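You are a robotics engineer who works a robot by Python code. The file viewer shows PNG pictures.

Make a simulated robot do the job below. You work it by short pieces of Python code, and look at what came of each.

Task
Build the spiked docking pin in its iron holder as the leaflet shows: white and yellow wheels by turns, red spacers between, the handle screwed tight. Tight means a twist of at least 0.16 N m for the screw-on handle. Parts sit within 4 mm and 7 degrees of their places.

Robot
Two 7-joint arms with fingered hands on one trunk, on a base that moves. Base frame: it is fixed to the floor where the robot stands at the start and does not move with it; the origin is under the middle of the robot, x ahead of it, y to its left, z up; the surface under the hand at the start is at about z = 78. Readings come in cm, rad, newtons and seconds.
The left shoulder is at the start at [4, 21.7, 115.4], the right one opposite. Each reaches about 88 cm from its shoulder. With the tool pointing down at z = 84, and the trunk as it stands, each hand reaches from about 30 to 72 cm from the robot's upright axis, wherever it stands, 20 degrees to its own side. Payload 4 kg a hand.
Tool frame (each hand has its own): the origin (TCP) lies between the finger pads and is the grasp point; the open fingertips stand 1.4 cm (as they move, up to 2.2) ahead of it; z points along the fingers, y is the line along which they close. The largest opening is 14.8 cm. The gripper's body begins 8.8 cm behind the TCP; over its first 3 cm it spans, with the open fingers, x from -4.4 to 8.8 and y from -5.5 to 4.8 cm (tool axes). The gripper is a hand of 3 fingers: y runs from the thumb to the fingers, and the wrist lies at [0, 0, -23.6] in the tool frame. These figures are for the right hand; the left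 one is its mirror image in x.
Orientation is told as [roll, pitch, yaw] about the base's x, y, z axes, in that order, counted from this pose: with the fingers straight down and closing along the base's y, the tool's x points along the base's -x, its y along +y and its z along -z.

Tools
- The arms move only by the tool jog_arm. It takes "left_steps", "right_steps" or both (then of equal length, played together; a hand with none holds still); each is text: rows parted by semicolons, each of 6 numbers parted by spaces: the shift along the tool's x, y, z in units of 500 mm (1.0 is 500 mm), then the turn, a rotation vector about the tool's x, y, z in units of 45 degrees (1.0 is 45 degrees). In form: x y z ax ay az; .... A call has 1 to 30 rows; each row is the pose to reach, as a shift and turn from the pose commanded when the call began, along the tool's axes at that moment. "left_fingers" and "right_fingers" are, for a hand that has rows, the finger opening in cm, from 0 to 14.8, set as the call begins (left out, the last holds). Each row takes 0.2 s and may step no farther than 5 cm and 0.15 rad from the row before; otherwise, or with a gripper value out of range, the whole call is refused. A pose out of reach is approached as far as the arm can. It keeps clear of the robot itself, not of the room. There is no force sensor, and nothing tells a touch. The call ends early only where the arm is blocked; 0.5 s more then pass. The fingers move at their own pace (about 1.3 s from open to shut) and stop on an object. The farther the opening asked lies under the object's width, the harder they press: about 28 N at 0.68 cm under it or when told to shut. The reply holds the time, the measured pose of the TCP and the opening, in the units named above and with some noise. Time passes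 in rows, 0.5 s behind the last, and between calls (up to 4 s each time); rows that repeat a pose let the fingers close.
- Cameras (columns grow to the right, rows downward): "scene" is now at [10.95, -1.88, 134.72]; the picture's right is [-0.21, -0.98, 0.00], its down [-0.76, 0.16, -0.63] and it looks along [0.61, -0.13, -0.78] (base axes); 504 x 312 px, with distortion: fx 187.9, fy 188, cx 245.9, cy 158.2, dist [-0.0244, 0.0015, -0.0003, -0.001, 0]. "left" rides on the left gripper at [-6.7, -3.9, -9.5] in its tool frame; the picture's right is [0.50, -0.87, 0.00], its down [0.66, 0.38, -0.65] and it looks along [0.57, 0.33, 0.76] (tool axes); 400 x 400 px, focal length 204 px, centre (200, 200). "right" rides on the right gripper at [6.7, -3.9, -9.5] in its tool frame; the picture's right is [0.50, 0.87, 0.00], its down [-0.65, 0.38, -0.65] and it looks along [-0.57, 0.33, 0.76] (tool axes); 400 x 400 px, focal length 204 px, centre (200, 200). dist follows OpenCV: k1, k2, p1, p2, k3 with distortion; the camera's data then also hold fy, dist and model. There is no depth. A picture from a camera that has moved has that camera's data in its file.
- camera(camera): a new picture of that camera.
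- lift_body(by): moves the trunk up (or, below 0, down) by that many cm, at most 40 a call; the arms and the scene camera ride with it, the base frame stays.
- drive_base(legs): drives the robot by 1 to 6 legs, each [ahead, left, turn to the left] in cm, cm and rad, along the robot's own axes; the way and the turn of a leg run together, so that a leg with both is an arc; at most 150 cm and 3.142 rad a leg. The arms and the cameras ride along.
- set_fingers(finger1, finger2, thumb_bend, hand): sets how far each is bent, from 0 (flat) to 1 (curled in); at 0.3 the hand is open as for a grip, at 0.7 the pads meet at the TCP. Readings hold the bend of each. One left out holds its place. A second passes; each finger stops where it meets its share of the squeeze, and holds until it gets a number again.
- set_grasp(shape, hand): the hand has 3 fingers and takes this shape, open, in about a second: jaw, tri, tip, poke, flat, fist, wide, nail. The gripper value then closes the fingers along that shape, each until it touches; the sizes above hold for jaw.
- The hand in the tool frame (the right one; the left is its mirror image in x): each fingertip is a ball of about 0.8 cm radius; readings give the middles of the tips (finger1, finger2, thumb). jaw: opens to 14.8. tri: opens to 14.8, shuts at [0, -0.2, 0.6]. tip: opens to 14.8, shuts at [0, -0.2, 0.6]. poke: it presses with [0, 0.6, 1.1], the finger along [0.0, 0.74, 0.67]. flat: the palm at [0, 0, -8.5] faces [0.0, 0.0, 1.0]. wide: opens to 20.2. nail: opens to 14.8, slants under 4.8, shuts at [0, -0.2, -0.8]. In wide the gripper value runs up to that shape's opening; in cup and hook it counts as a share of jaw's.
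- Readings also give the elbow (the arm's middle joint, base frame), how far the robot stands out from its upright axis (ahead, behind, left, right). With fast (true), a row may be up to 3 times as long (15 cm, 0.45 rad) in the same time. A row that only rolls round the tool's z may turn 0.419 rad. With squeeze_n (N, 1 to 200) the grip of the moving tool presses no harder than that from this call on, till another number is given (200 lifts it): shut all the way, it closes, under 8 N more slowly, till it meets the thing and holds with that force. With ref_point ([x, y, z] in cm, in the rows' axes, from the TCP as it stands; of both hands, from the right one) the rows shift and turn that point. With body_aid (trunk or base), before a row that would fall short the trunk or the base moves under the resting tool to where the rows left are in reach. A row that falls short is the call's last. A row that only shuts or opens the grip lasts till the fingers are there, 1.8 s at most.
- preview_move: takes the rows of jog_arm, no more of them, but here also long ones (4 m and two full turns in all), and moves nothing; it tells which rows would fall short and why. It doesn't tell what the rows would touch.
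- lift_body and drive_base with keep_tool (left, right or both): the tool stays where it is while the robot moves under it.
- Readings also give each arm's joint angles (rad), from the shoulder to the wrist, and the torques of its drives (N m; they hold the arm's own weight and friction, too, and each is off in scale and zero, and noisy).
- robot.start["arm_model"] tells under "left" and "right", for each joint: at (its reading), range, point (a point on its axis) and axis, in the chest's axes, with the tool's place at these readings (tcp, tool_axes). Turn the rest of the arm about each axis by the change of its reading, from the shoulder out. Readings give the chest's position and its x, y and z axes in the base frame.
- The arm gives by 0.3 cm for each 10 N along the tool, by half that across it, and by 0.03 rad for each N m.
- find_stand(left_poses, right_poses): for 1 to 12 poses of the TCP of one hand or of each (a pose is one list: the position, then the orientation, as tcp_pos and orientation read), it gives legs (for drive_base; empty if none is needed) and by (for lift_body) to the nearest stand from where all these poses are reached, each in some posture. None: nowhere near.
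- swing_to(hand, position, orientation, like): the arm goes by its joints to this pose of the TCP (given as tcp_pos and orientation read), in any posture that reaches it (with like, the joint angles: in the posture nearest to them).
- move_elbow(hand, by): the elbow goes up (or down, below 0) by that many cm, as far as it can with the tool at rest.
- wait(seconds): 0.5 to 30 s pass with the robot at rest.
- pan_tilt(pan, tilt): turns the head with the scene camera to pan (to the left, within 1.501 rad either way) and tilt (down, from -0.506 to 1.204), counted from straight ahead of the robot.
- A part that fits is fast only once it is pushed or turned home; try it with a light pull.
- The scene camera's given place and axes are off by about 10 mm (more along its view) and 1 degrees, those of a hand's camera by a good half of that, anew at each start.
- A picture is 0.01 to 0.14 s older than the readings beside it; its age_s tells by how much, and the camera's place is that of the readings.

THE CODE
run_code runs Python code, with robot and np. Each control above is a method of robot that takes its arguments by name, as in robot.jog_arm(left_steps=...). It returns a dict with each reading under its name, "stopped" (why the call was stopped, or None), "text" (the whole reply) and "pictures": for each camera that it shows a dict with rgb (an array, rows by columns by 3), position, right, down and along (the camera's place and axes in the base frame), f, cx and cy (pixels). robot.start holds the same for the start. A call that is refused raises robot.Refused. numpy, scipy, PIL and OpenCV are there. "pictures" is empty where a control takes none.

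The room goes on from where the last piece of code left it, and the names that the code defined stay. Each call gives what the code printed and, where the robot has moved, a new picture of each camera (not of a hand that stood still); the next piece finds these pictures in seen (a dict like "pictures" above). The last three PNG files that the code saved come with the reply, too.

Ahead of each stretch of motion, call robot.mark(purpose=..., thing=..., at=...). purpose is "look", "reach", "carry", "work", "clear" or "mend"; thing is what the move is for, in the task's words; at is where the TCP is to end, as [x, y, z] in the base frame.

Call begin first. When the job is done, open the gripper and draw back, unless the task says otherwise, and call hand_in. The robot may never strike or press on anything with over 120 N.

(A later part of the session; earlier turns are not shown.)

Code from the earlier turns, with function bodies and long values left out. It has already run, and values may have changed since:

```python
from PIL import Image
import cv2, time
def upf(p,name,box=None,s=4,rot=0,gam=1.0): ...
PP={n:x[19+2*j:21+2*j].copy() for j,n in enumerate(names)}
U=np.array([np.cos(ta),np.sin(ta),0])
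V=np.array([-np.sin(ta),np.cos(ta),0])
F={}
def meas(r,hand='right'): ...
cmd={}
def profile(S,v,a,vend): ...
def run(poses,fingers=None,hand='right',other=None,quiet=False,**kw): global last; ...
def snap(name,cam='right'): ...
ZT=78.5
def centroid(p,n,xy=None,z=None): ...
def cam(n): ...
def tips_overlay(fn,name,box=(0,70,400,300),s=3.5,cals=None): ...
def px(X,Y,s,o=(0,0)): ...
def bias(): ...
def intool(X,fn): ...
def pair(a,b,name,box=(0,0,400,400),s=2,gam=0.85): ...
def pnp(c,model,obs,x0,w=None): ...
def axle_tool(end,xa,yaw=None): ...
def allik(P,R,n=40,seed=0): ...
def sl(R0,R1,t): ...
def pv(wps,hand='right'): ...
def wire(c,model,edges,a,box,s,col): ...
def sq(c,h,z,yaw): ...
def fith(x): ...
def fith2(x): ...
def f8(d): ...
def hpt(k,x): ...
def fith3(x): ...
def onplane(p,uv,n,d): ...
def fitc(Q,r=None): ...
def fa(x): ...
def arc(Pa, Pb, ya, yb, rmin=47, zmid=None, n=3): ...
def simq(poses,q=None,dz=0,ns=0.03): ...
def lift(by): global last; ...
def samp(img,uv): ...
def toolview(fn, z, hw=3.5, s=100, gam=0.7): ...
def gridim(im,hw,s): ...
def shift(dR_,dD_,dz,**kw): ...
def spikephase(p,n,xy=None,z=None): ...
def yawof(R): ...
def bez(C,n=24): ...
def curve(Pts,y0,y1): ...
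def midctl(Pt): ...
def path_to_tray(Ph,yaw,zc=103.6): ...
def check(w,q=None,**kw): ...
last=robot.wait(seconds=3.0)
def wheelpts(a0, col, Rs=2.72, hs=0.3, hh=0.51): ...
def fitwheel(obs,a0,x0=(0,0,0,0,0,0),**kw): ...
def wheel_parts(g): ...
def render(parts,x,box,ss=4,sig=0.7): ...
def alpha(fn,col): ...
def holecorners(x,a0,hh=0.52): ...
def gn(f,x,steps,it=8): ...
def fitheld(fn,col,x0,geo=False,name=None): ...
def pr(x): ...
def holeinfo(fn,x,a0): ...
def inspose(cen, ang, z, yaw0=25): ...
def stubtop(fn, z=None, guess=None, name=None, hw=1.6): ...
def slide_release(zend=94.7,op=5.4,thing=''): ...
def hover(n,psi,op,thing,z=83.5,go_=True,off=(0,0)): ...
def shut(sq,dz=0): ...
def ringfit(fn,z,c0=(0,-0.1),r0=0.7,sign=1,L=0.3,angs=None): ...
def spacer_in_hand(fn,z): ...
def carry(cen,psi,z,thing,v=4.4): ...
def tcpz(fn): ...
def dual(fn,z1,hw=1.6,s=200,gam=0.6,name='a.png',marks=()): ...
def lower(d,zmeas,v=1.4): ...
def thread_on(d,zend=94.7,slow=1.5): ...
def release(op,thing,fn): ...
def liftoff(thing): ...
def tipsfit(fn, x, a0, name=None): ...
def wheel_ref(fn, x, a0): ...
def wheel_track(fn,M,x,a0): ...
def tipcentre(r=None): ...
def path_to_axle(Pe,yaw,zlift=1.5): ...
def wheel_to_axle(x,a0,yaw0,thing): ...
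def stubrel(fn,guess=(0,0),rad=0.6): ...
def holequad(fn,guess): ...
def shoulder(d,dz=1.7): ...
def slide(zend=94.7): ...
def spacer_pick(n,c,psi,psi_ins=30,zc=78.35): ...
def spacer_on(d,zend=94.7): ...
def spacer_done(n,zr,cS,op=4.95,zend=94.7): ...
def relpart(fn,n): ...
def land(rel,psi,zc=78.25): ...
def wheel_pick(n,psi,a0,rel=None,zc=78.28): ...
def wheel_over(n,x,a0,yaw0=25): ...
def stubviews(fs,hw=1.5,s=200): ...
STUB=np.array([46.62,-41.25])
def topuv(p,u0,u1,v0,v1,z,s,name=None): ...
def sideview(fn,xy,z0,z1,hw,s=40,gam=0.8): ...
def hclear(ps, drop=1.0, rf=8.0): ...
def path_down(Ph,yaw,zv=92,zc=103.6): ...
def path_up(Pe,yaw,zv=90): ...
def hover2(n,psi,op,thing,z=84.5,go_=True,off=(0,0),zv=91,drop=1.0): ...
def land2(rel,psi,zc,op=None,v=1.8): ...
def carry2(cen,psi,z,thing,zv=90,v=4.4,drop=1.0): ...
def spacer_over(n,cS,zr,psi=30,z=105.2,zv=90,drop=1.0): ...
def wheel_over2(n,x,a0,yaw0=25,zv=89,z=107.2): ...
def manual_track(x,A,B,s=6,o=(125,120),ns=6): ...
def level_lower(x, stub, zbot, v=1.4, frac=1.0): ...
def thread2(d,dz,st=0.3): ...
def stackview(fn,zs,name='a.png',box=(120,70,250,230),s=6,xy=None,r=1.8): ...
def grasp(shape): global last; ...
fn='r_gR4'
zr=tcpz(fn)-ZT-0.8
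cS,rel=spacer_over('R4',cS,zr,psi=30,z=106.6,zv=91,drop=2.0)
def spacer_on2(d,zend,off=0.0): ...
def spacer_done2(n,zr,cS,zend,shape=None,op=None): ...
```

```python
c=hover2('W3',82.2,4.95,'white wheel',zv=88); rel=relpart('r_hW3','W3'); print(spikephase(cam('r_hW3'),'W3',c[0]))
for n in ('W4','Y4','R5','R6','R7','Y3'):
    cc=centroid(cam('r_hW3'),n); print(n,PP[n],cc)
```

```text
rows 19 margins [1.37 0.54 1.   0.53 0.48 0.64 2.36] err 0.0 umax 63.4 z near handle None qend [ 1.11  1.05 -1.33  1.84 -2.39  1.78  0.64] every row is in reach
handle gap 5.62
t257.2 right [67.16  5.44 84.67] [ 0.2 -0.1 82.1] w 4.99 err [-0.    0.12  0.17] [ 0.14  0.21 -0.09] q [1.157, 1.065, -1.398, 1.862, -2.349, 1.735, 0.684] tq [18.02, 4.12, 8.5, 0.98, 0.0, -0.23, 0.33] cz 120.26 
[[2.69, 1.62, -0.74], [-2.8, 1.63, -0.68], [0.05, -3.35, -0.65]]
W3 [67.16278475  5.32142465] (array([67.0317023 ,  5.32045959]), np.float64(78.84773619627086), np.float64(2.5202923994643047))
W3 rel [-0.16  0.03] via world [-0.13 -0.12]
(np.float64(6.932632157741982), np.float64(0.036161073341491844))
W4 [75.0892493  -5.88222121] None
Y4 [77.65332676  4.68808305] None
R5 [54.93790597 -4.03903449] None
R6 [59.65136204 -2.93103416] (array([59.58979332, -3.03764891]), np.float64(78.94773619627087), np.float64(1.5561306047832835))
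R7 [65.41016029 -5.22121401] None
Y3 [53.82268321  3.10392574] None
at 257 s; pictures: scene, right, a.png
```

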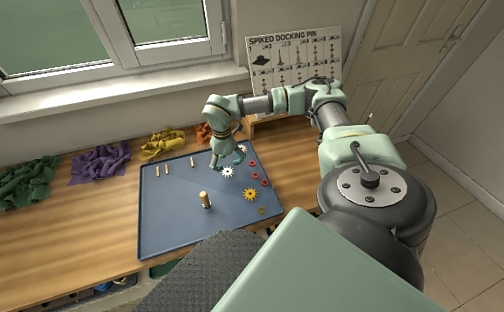

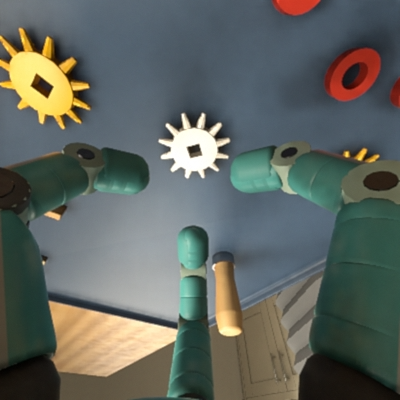

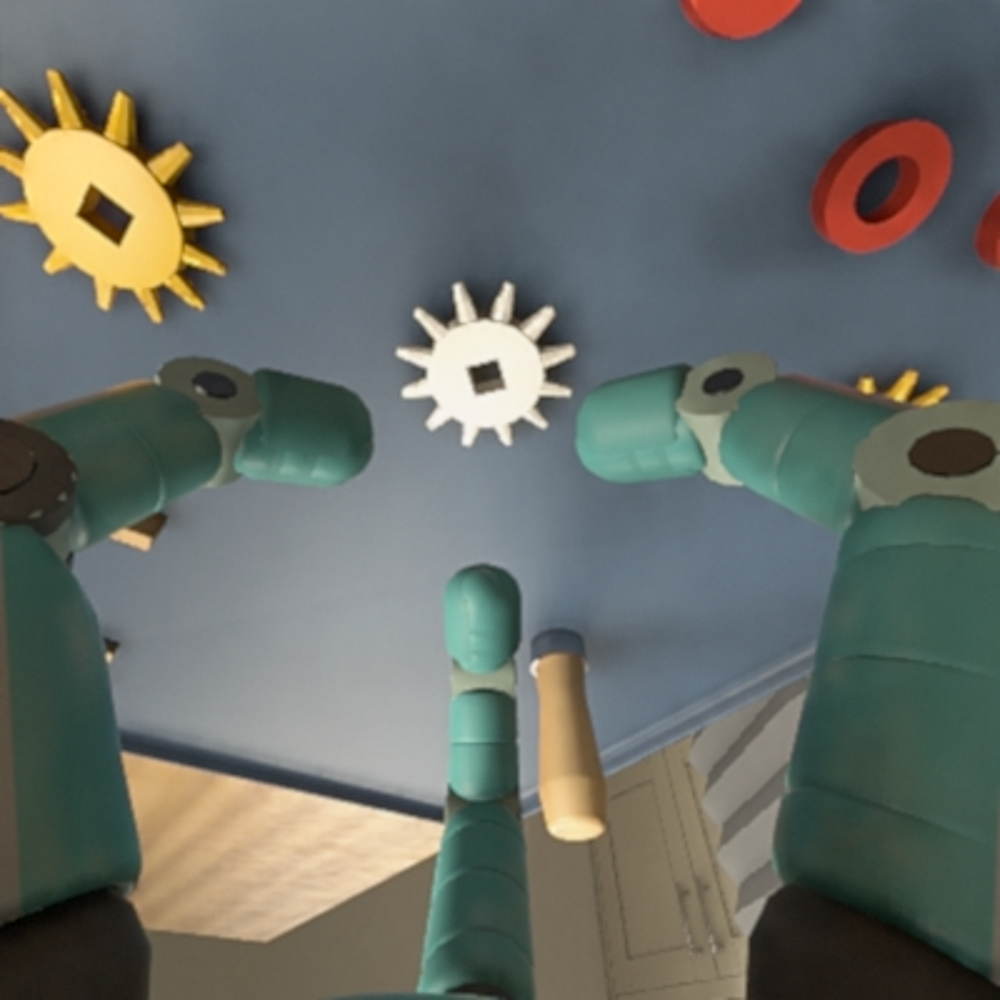

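```python
a0=-15; x=wheel_pick('W3',82.0,a0,rel=rel)
```

```text
t259.2 right [67.16  5.36 78.54] [ 0.2 -0.1 82.1] w 4.98 err [0.16 0.01 0.26] [0.14 0.15 0.06] q [1.031, 1.021, -1.403, 1.782, -2.384, 1.599, 0.723] tq [16.47, 4.0, 6.89, 1.12, 0.05, -0.17, 0.32] cz 120.26 
[[2.69, 1.62, -0.74], [-2.8, 1.63, -0.68], [0.05, -3.35, -0.65]]
ball heights [0.78, 0.72, 0.69]
on tray [-0.01 -0.13 -0.68] [ 0.   0.  -0.1]
t260.0 right [66.93  5.47 78.69] [ 0.2 -0.1 82. ] w 3.93 err [-0.07  0.12  0.41] [ 0.15  0.21 -0.06] q [1.031, 1.021, -1.403, 1.782, -2.382, 1.6, 0.723] tq [17.49, 4.46, 6.53, 1.02, -0.11, -0.29, 0.31] cz 120.29 
[[2.45, 1.35, -0.71], [-2.51, 1.47, -0.69], [0.0, -3.03, -0.85]]
ball heights [0.9, 0.88, 1.04]
t262.3 right [67.06  5.38 81.5 ] [ 0.2 -0.1 82.1] w 3.11 err [0.06 0.03 0.02] [0.15 0.21 0.06] q [1.091, 1.045, -1.396, 1.827, -2.368, 1.67, 0.705] tq [18.01, 4.71, 8.47, 0.54, 0.11, -0.16, 0.22] cz 120.22 
[[2.27, 1.12, -0.53], [-2.2, 1.08, -0.49], [-0.06, -2.98, -0.71]]
held [-0.14 -0.16 -0.29] [ 1.3 -1.9 -0.4] 0.37 [-0.22 -0.13 -0.58] (array([-0.12949615, -0.1562245 , -0.29275062]), np.float64(-15.374942340791321), array([0.98169082, 0.95740876, 1.01115836, 0.99694876]))
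at 262 s; pictures: scene, right, a.png
```

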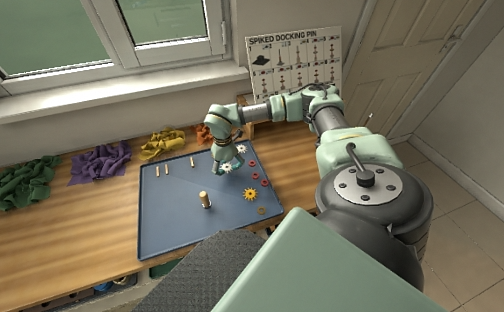

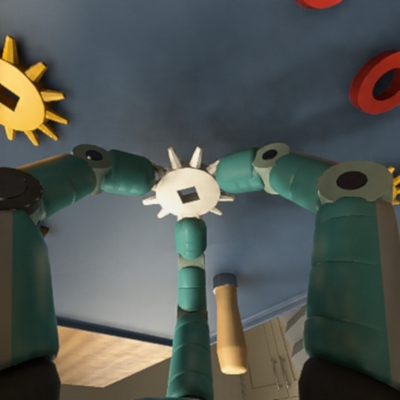

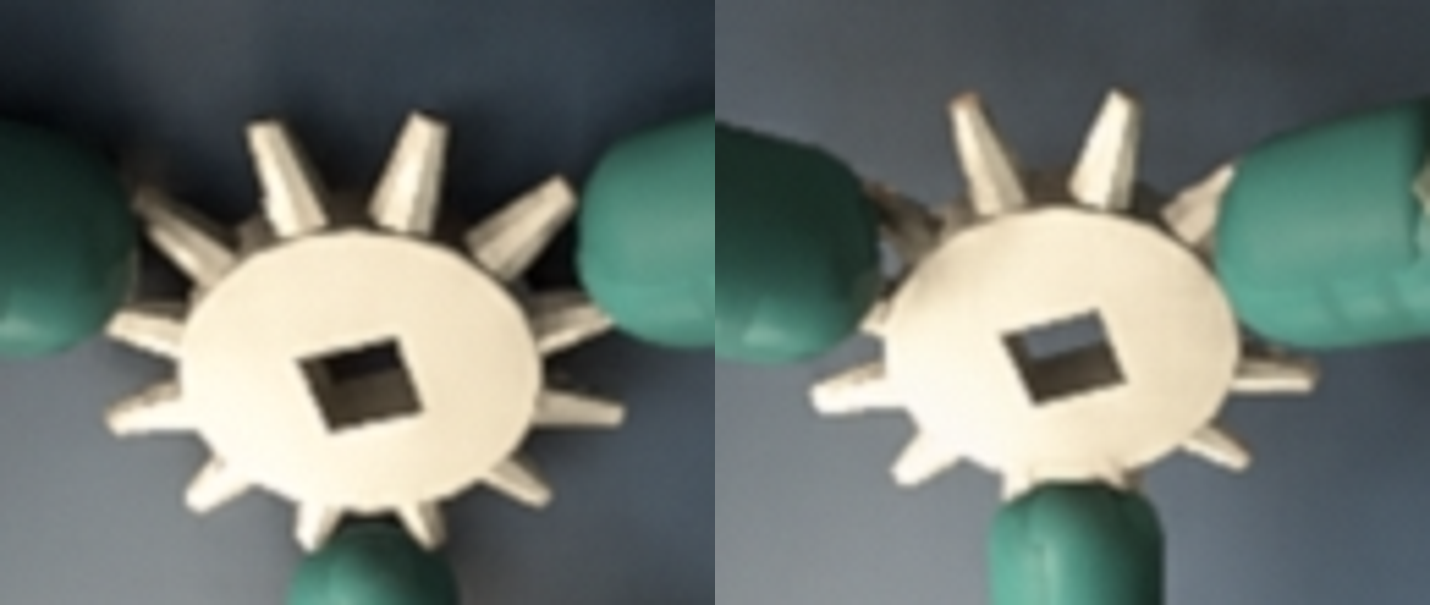

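```python
hc,rel=wheel_over2('W3',x,a0,zv=84); print(tipcentre()); pair('r_uW3','r_aW3','b.png',(125,120,245,230),6,gam=0.9)
```

```text
psi 22.952050653699416
rows 17 margins [1.48 0.54 1.16 0.52 0.5  0.53 2.31] err 0.0 umax 63.6 z near handle None qend [ 1.32  2.03 -1.16  1.4  -2.28  2.21  0.07] every row is in reach
handle gap 5.49
t267.6 right [ 46.68 -41.   107.29] [ 0.1  0.4 23.1] w 3.13 err [0.03 0.11 0.29] [-0.1   0.39  0.14] q [1.349, 2.03, -1.152, 1.408, -2.332, 2.269, 0.038] tq [-1.75, 3.8, 8.51, -0.27, 0.07, -0.11, 0.26] cz 120.07 
[[2.27, 1.12, -0.53], [-2.2, 1.08, -0.49], [-0.06, -2.98, -0.71]]
hole [-0.17 -0.18 -0.29] -15.5 [0.91 1.   1.09 0.99]
r_aW3 stub rel [-0.14 -0.25] score 0.145 z 5.54 world [ 46.64 -41.28]
[-0.22 -0.13 -0.58]
at 268 s; pictures: scene, right, a.png, b.png
```

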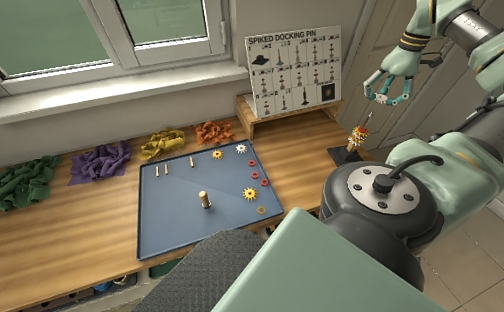

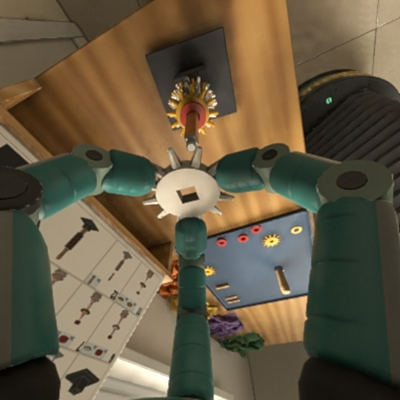

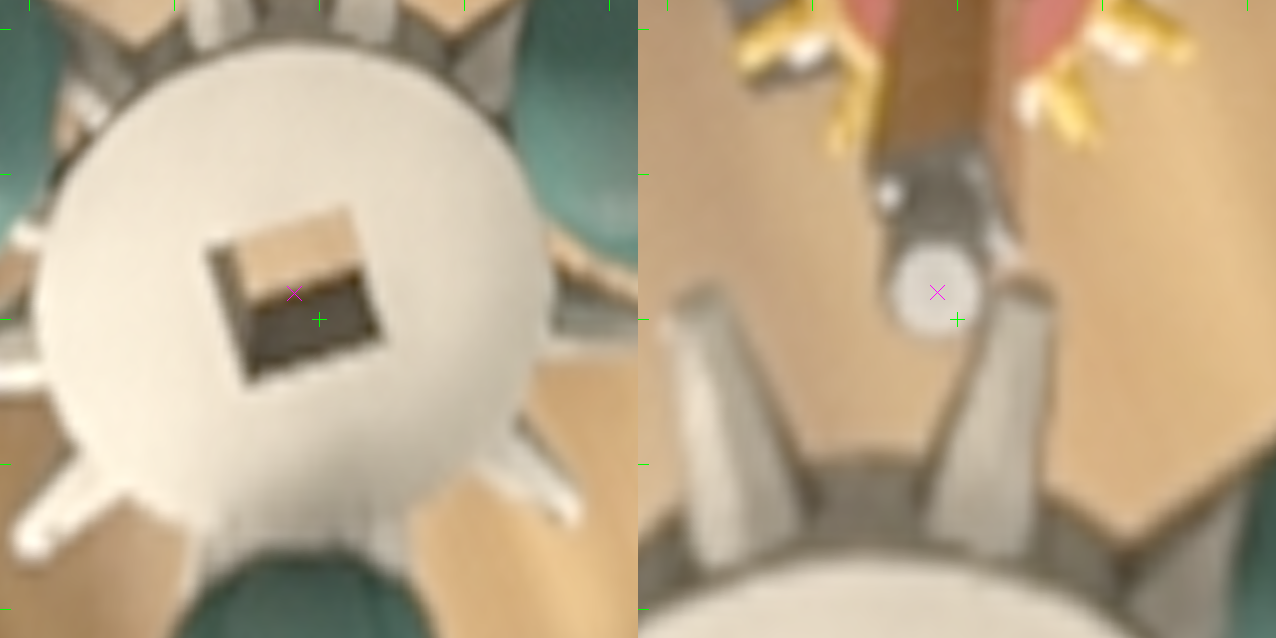

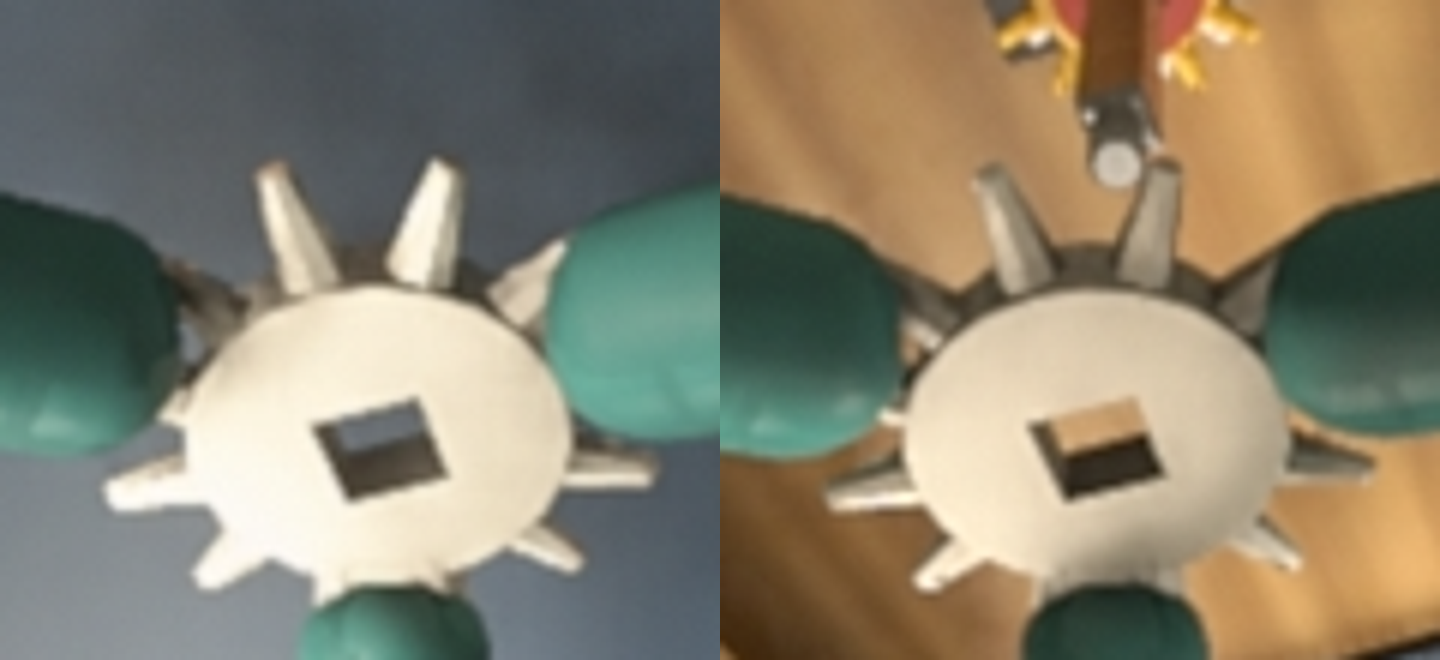

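```python
lower([0.04,-0.02],101.7); snap('r_bW3'); dual('r_bW3',x[2]); print(tipcentre(),tcpz('r_bW3'))
```

```text
t269.3 right [ 46.7  -41.   101.64] [-0.1 -0.2 23.1] w 3.13 err [0.09 0.1  0.14] [-0.02 -0.26  0.14] q [1.548, 2.04, -1.395, 1.457, -2.314, 2.135, 0.133] tq [-1.11, 0.14, 7.91, -0.34, 0.11, -0.28, 0.29] cz 120.18 
[-0.22 -0.13 -0.58] 101.68958615752926
at 269 s; pictures: scene, right, a.png
```

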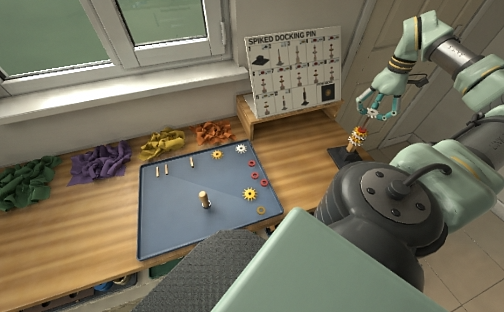

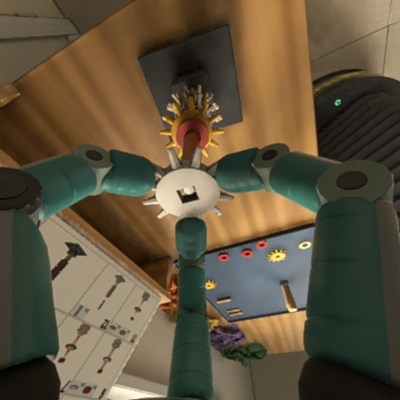

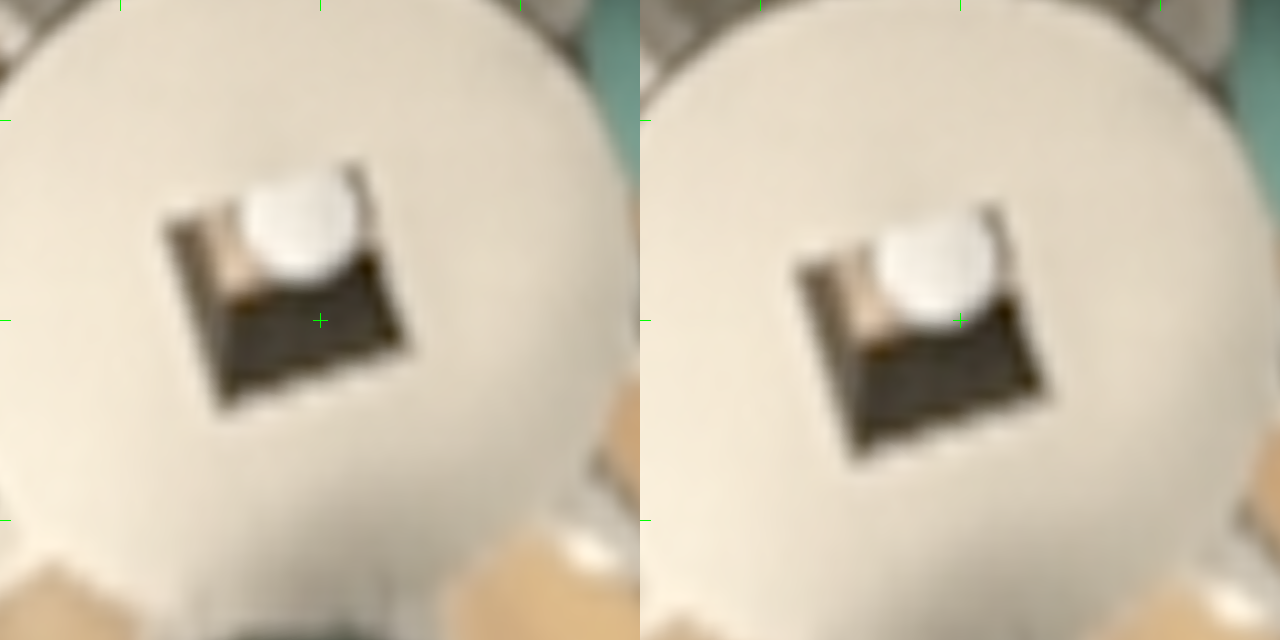

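```python
def unchanged(f1,f2,box=(150,165,230,225)):
    a,b=[np.float32(F[f]['rgb'][box[1]:box[3],box[0]:box[2]]).mean(2) for f in (f1,f2)]
    return cv2.phaseCorrelate(a,b)
shoulder([0.05,-0.07],1.9); snap('r_cW3'); pair('r_bW3','r_cW3','a.png',(125,120,245,240),5.5,gam=0.8); print(tipcentre(),unchanged('r_bW3','r_cW3'))
```

```text
t270.9 right [ 46.53 -41.19  99.82] [-0.1 -0.2 23.1] w 3.13 err [ 0.   -0.07  0.22] [-0.02 -0.26  0.14] q [1.592, 2.047, -1.47, 1.464, -2.297, 2.077, 0.164] tq [-1.85, -1.22, 8.17, -0.49, 0.16, -0.17, 0.23] cz 120.18 
[[2.27, 1.12, -0.53], [-2.2, 1.08, -0.49], [-0.06, -2.98, -0.71]]
[-0.22 -0.13 -0.58] ((0.048698163307719255, 0.0198804245168418), 0.5779643442233403)
at 271 s; pictures: scene, right, a.png
```

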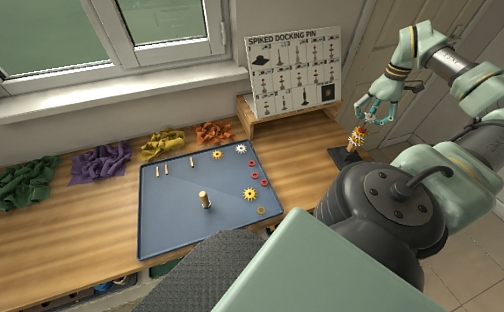

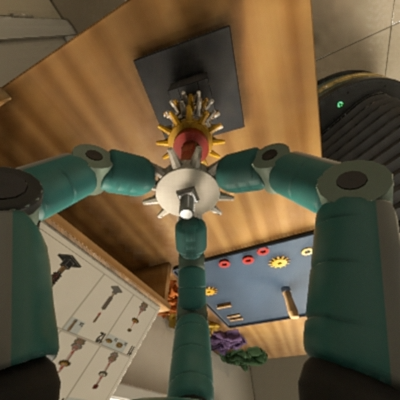

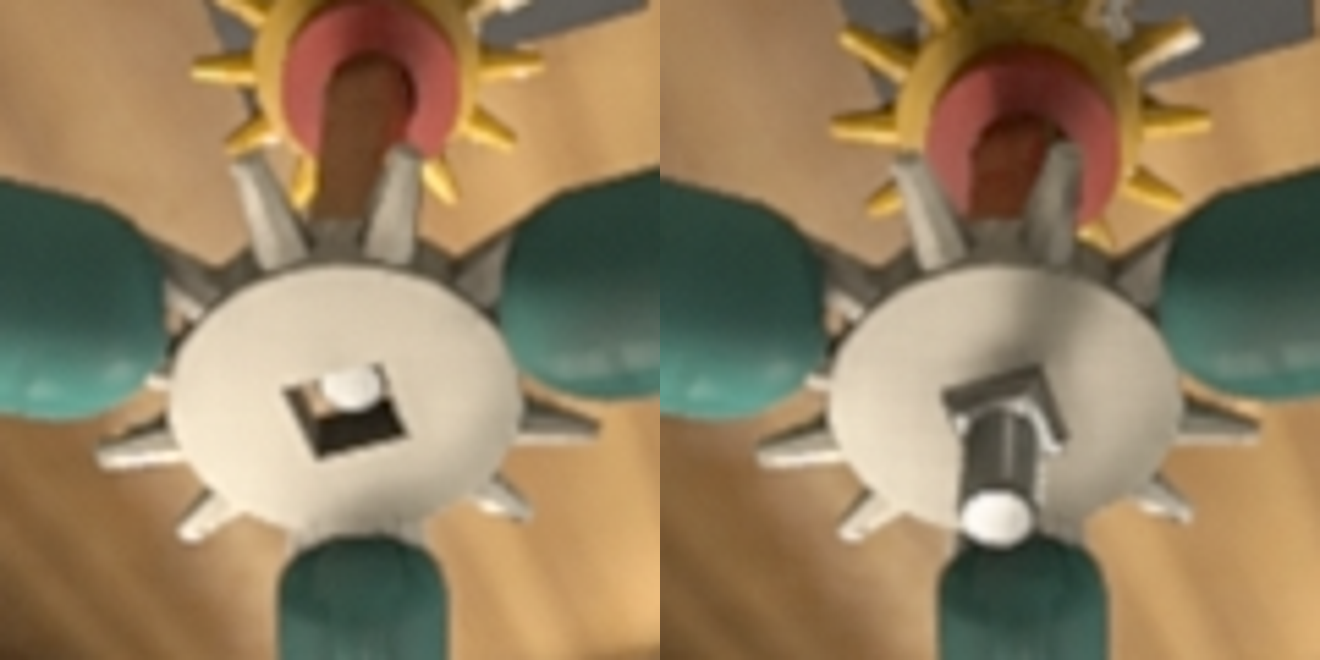

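```python
slide(95.4); P0=cmd['right'][0]; robot.mark(purpose='clear',thing='white wheel',at=[float(P0[0]),float(P0[1]),104.]); grasp('jaw'); snap('r_fW3')
Image.fromarray(stackview('r_fW3',[95.2,95.7],box=(110,70,270,260),s=5)).save('a.png')
```

```text
t272.6 right [ 46.5  -40.91  95.57] [-0.1 -0.2 23.1] w 3.13 err [-0.03  0.21  0.17] [-0.02 -0.26  0.14] q [1.71, 2.054, -1.639, 1.47, -2.286, 1.972, 0.22] tq [-2.01, -1.96, 8.48, 0.52, -0.03, -0.28, 0.28] cz 120.41 
[[2.27, 1.12, -0.53], [-2.2, 1.08, -0.49], [-0.06, -2.98, -0.71]]
t273.5 right [ 46.49 -40.91  95.57] [-0.1 -0.2 23.1] w 13.79 err [-0.04  0.21  0.17] [-0.02 -0.26  0.14] q [1.71, 2.056, -1.639, 1.47, -2.286, 1.972, 0.22] tq [-2.99, -2.57, 8.48, 0.25, 0.03, -0.15, 0.27] cz 120.4 
[[6.85, 3.87, 0.73], [-6.73, 3.88, 0.71], [0.01, -7.97, 0.75]]
at 274 s; pictures: scene, right, a.png
```

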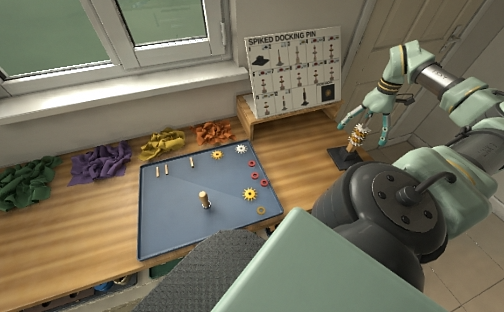

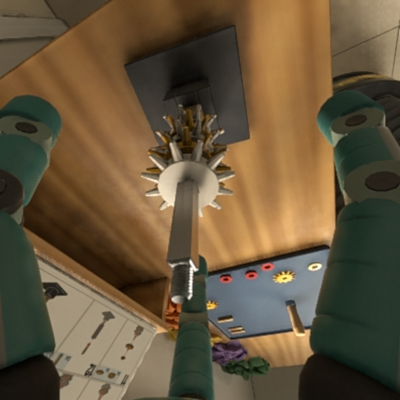

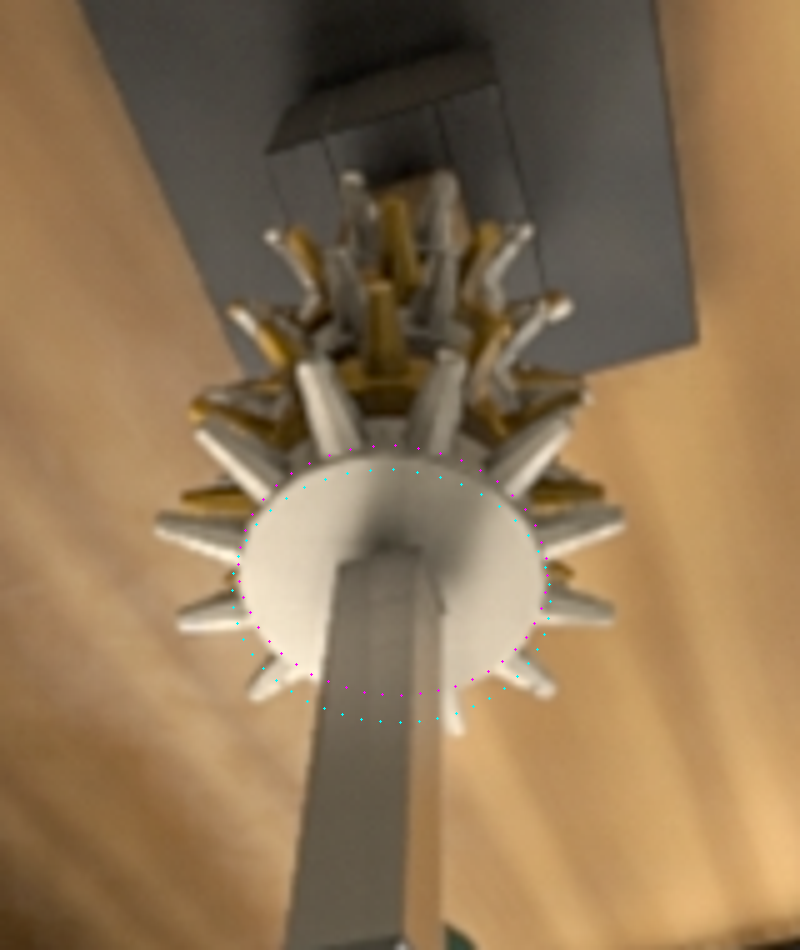

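```python
c=hover2('R5',47.4,7.0,'red spacer',z=85.0,zv=88,off=0.5*V[:2],drop=2.0); rel=relpart('r_hR5','R5')
p=dict(cam('r_hR5')); p['rgb']=255*(p['rgb']/255.)**0.7
Image.fromarray(topuv(p,48,62,3,15,ZT,75)).save('b.png'); P,R=meas(last); print('cam uv',p['position']@np.r_[U[:2],0],p['position']@np.r_[V[:2],0],p['position'][2],'part',c[0]@U[:2],c[0]@V[:2])
```

```text
rows 16 margins [1.29 0.53 0.79 0.22 0.55 0.61 1.55] err 0.0 umax 56.6 z near handle None qend [ 1.34  1.44 -1.78  2.25 -2.31  1.49  1.45] every row is in reach
handle gap 11.5
t277.5 right [55.04 -3.53 85.24] [ 0.1  0.  47.5] w 7.0 err [-0.01  0.02  0.24] [0.04 0.04 0.1 ] q [1.415, 1.456, -1.861, 2.267, -2.313, 1.478, 1.464] tq [10.88, 1.06, 6.55, 1.36, 0.02, -0.21, 0.33] cz 120.46 
[[3.71, 2.07, 0.56], [-3.69, 2.21, 0.61], [0.02, -4.27, 0.58]]
R5 [54.93790597 -4.03903449] (array([54.9380445 , -3.97354734]), np.float64(78.94773619627087), np.float64(1.4905713688256792))
R5 rel [-0.14 -0.5 ] via world [-0.1  -0.44]
cam uv 53.96692602240921 1.349827080634274 94.36971119036365 part 54.48176098779933 8.10651164725615
at 278 s; pictures: scene, right, a.png, b.png
```

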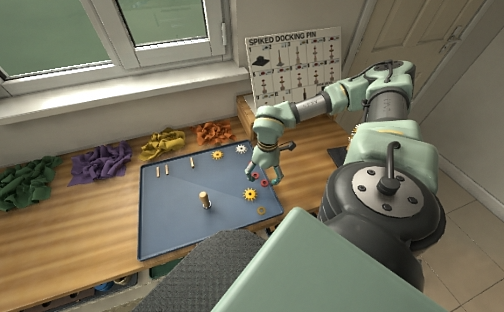

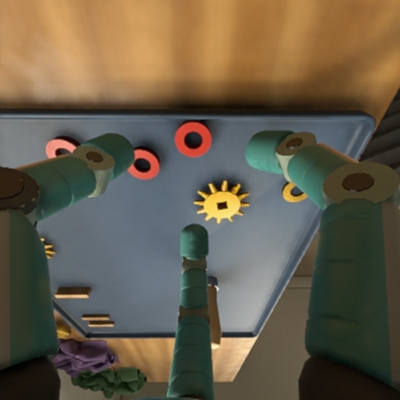

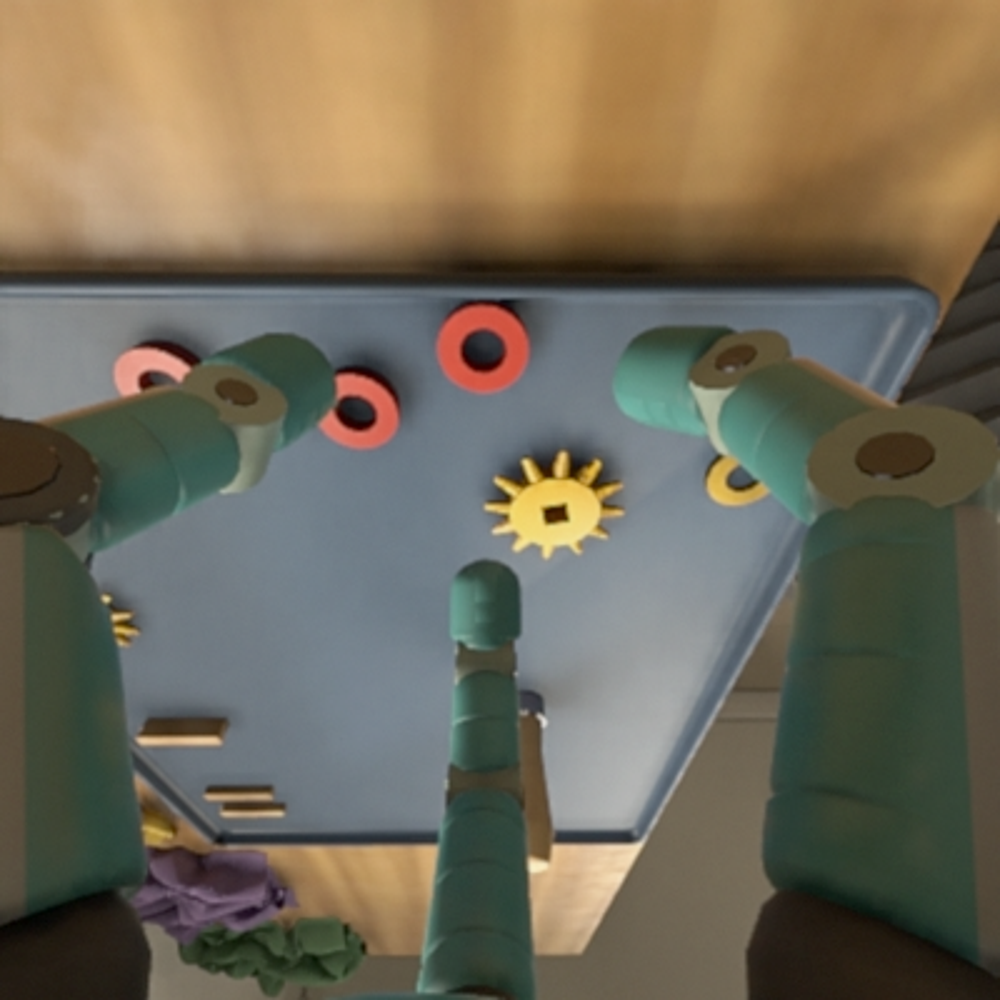

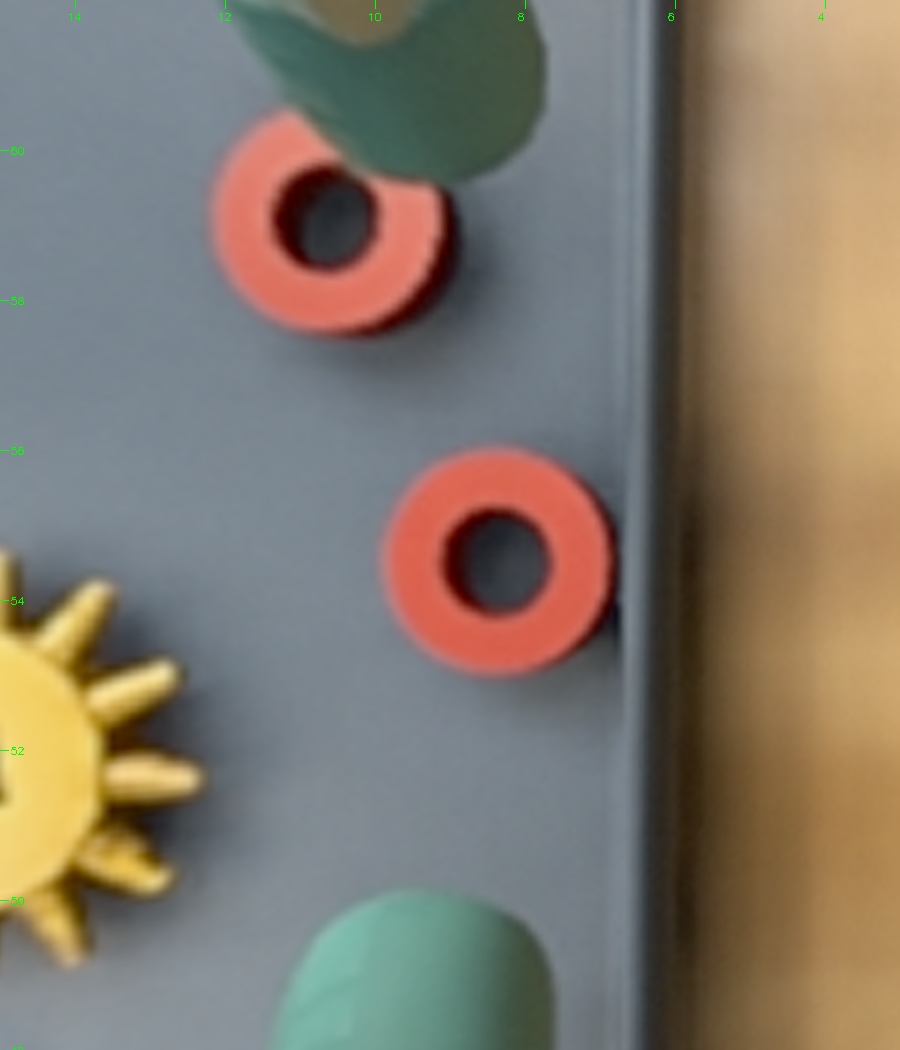

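```python
land2(rel+0.82*V[:2],47.4,79.72,op=4.0,v=1.5); snap('r_lR5'); upf(F['r_lR5'],'a.png',(90,100,310,280),5,gam=0.7)
Image.fromarray(gridim(toolview('r_lR5',0.62,4.5,100),4.5,100)).save('b.png')
```

```text
t279.4 right [55.17 -3.08 79.92] [ 0.1 -0.1 47.5] w 4.07 err [0.08 0.17 0.2 ] [ 0.12 -0.04  0.1 ] q [1.281, 1.384, -1.895, 2.187, -2.372, 1.318, 1.569] tq [11.34, 3.2, 6.22, 1.47, 0.04, -0.07, 0.18] cz 120.46 
[[2.19, 1.3, 0.64], [-2.28, 1.28, 0.58], [0.0, -2.71, 0.51]]
ball heights [0.78, 0.84, 0.91]
at 279 s; pictures: scene, right, a.png, b.png
```

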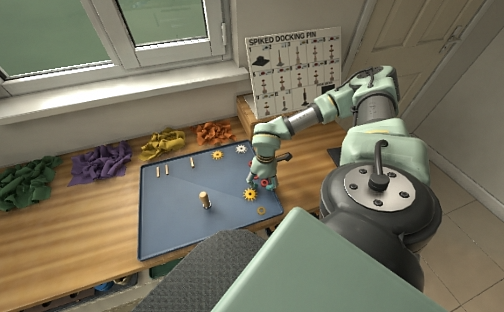

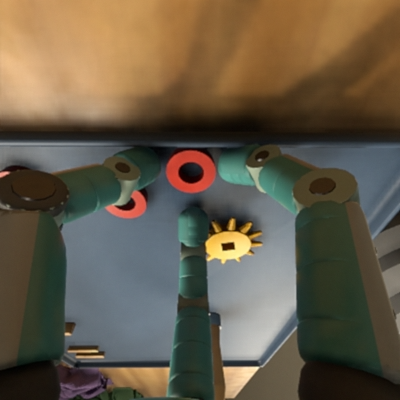

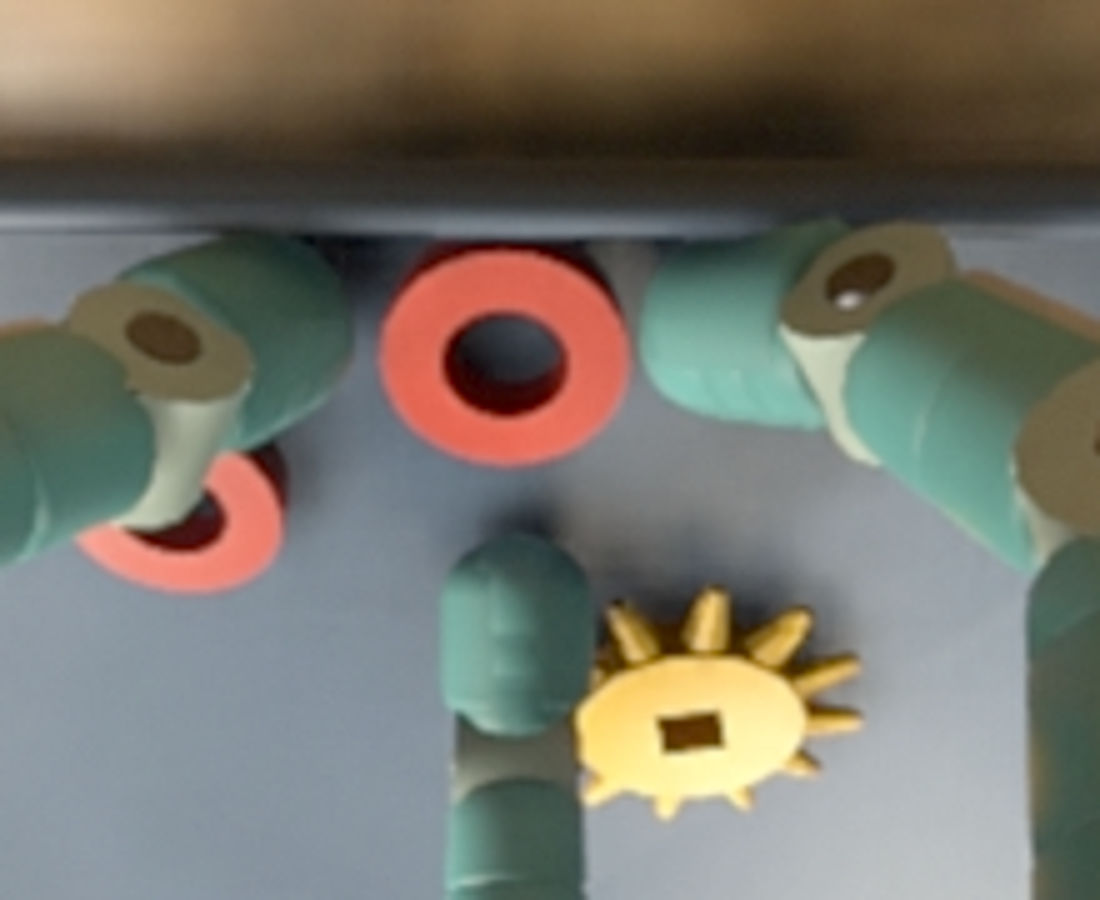

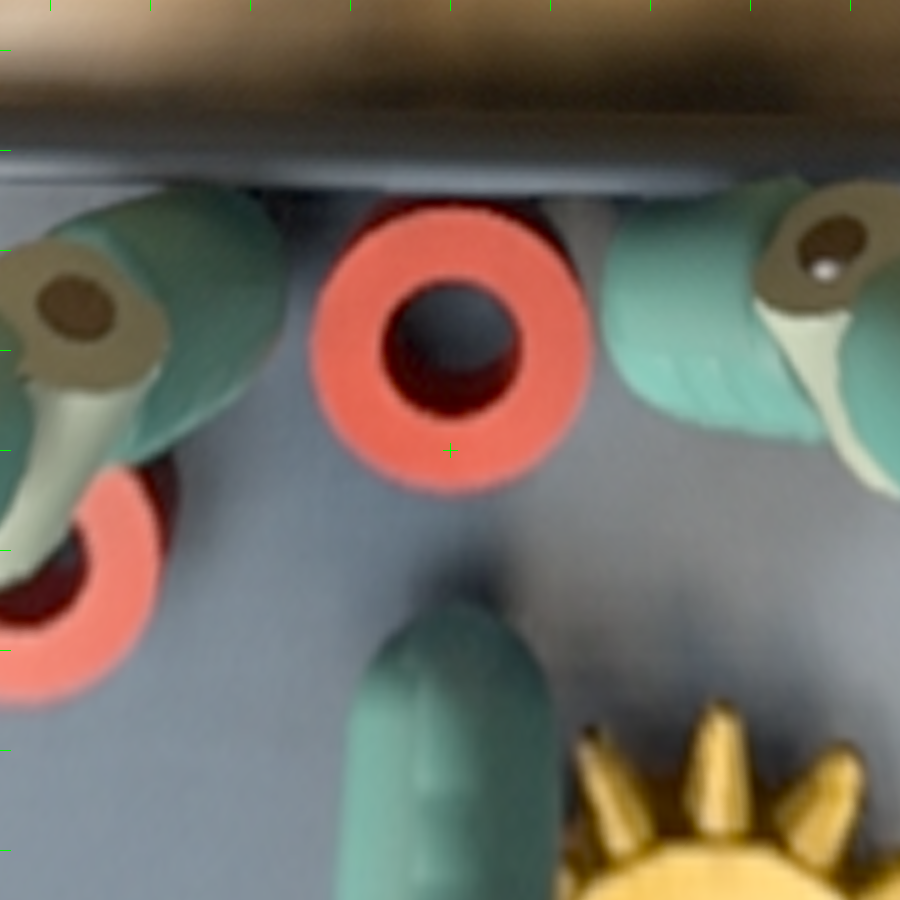

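```python
shut(3); fn='r_gR5'; snap(fn); zr=tcpz(fn)-ZT-0.8; print(zr,tipcentre()); Image.fromarray(gridim(toolview(fn,zr,4.5,100),4.5,100)).save('b.png')
```

```text
t280.6 right [55.17 -3.08 79.95] [ 0.1  0.  47.5] w 2.91 err [0.08 0.17 0.23] [0.04 0.04 0.1 ] q [1.283, 1.382, -1.895, 2.187, -2.37, 1.321, 1.567] tq [10.13, 3.03, 6.13, 1.23, -0.03, -0.26, 0.25] cz 120.46 
[[2.0, 1.11, 0.61], [-1.25, 0.81, 0.57], [0.04, -2.54, 0.66]]
ball heights [0.84, 0.88, 0.79]
0.654156534065305 [-0.05 -0.33  0.61]
at 281 s; pictures: scene, right, b.png
```

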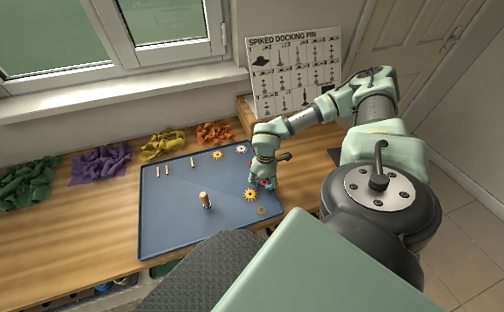

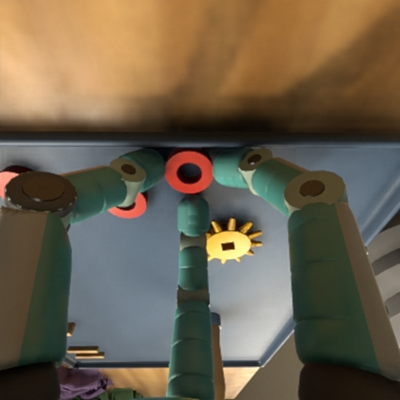

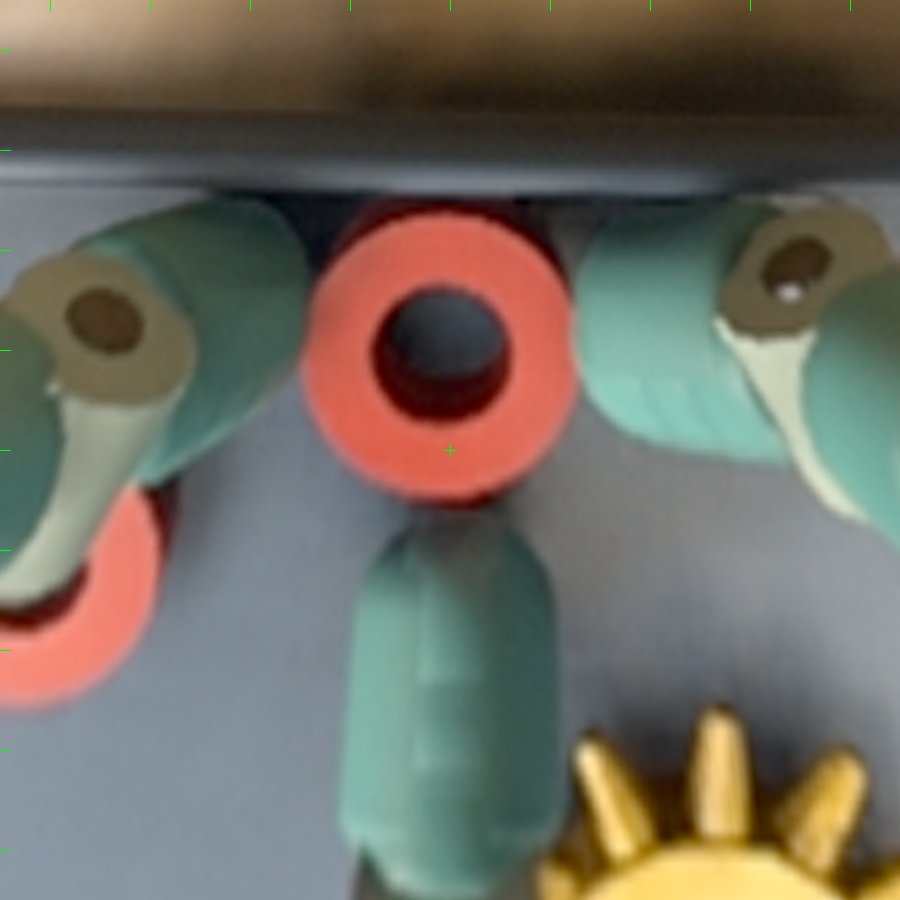

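```python
def liftoff2(thing,drift=(0,0)):
    robot.mark(purpose='carry',thing=thing,at=[float(STUB[0]),float(STUB[1]),107.])
    P0,R0_=cmd['right']; run([(P0+np.r_[np.array(drift)*min(1,z),z],R0_) for z in (0.4,1.0,1.8,2.6,3.2)]); print(last['right_fingertips'])
liftoff2('red spacer',0.2*V[:2]); fn='r_uR5'; snap(fn); print(tipcentre()); Image.fromarray(np.hstack([gridim(toolview(f,zr,3.2,110),3.2,110) for f in ('r_gR5',fn)])).save('b.png')
```

```text
t283.1 right [55.16 -2.9  83.16] [ 0.1  0.  47.5] w 0.0 err [0.03 0.16 0.24] [0.04 0.04 0.1 ] q [1.34, 1.417, -1.852, 2.239, -2.342, 1.421, 1.517] tq [11.02, 1.48, 7.04, 0.86, 0.08, -0.18, 0.31] cz 120.46 
[[0.73, 0.3, 0.72], [-0.48, 0.28, 0.73], [-0.03, -0.95, 0.64]]
[-0.07 -0.13  0.7 ]
at 283 s; pictures: scene, right, b.png
```

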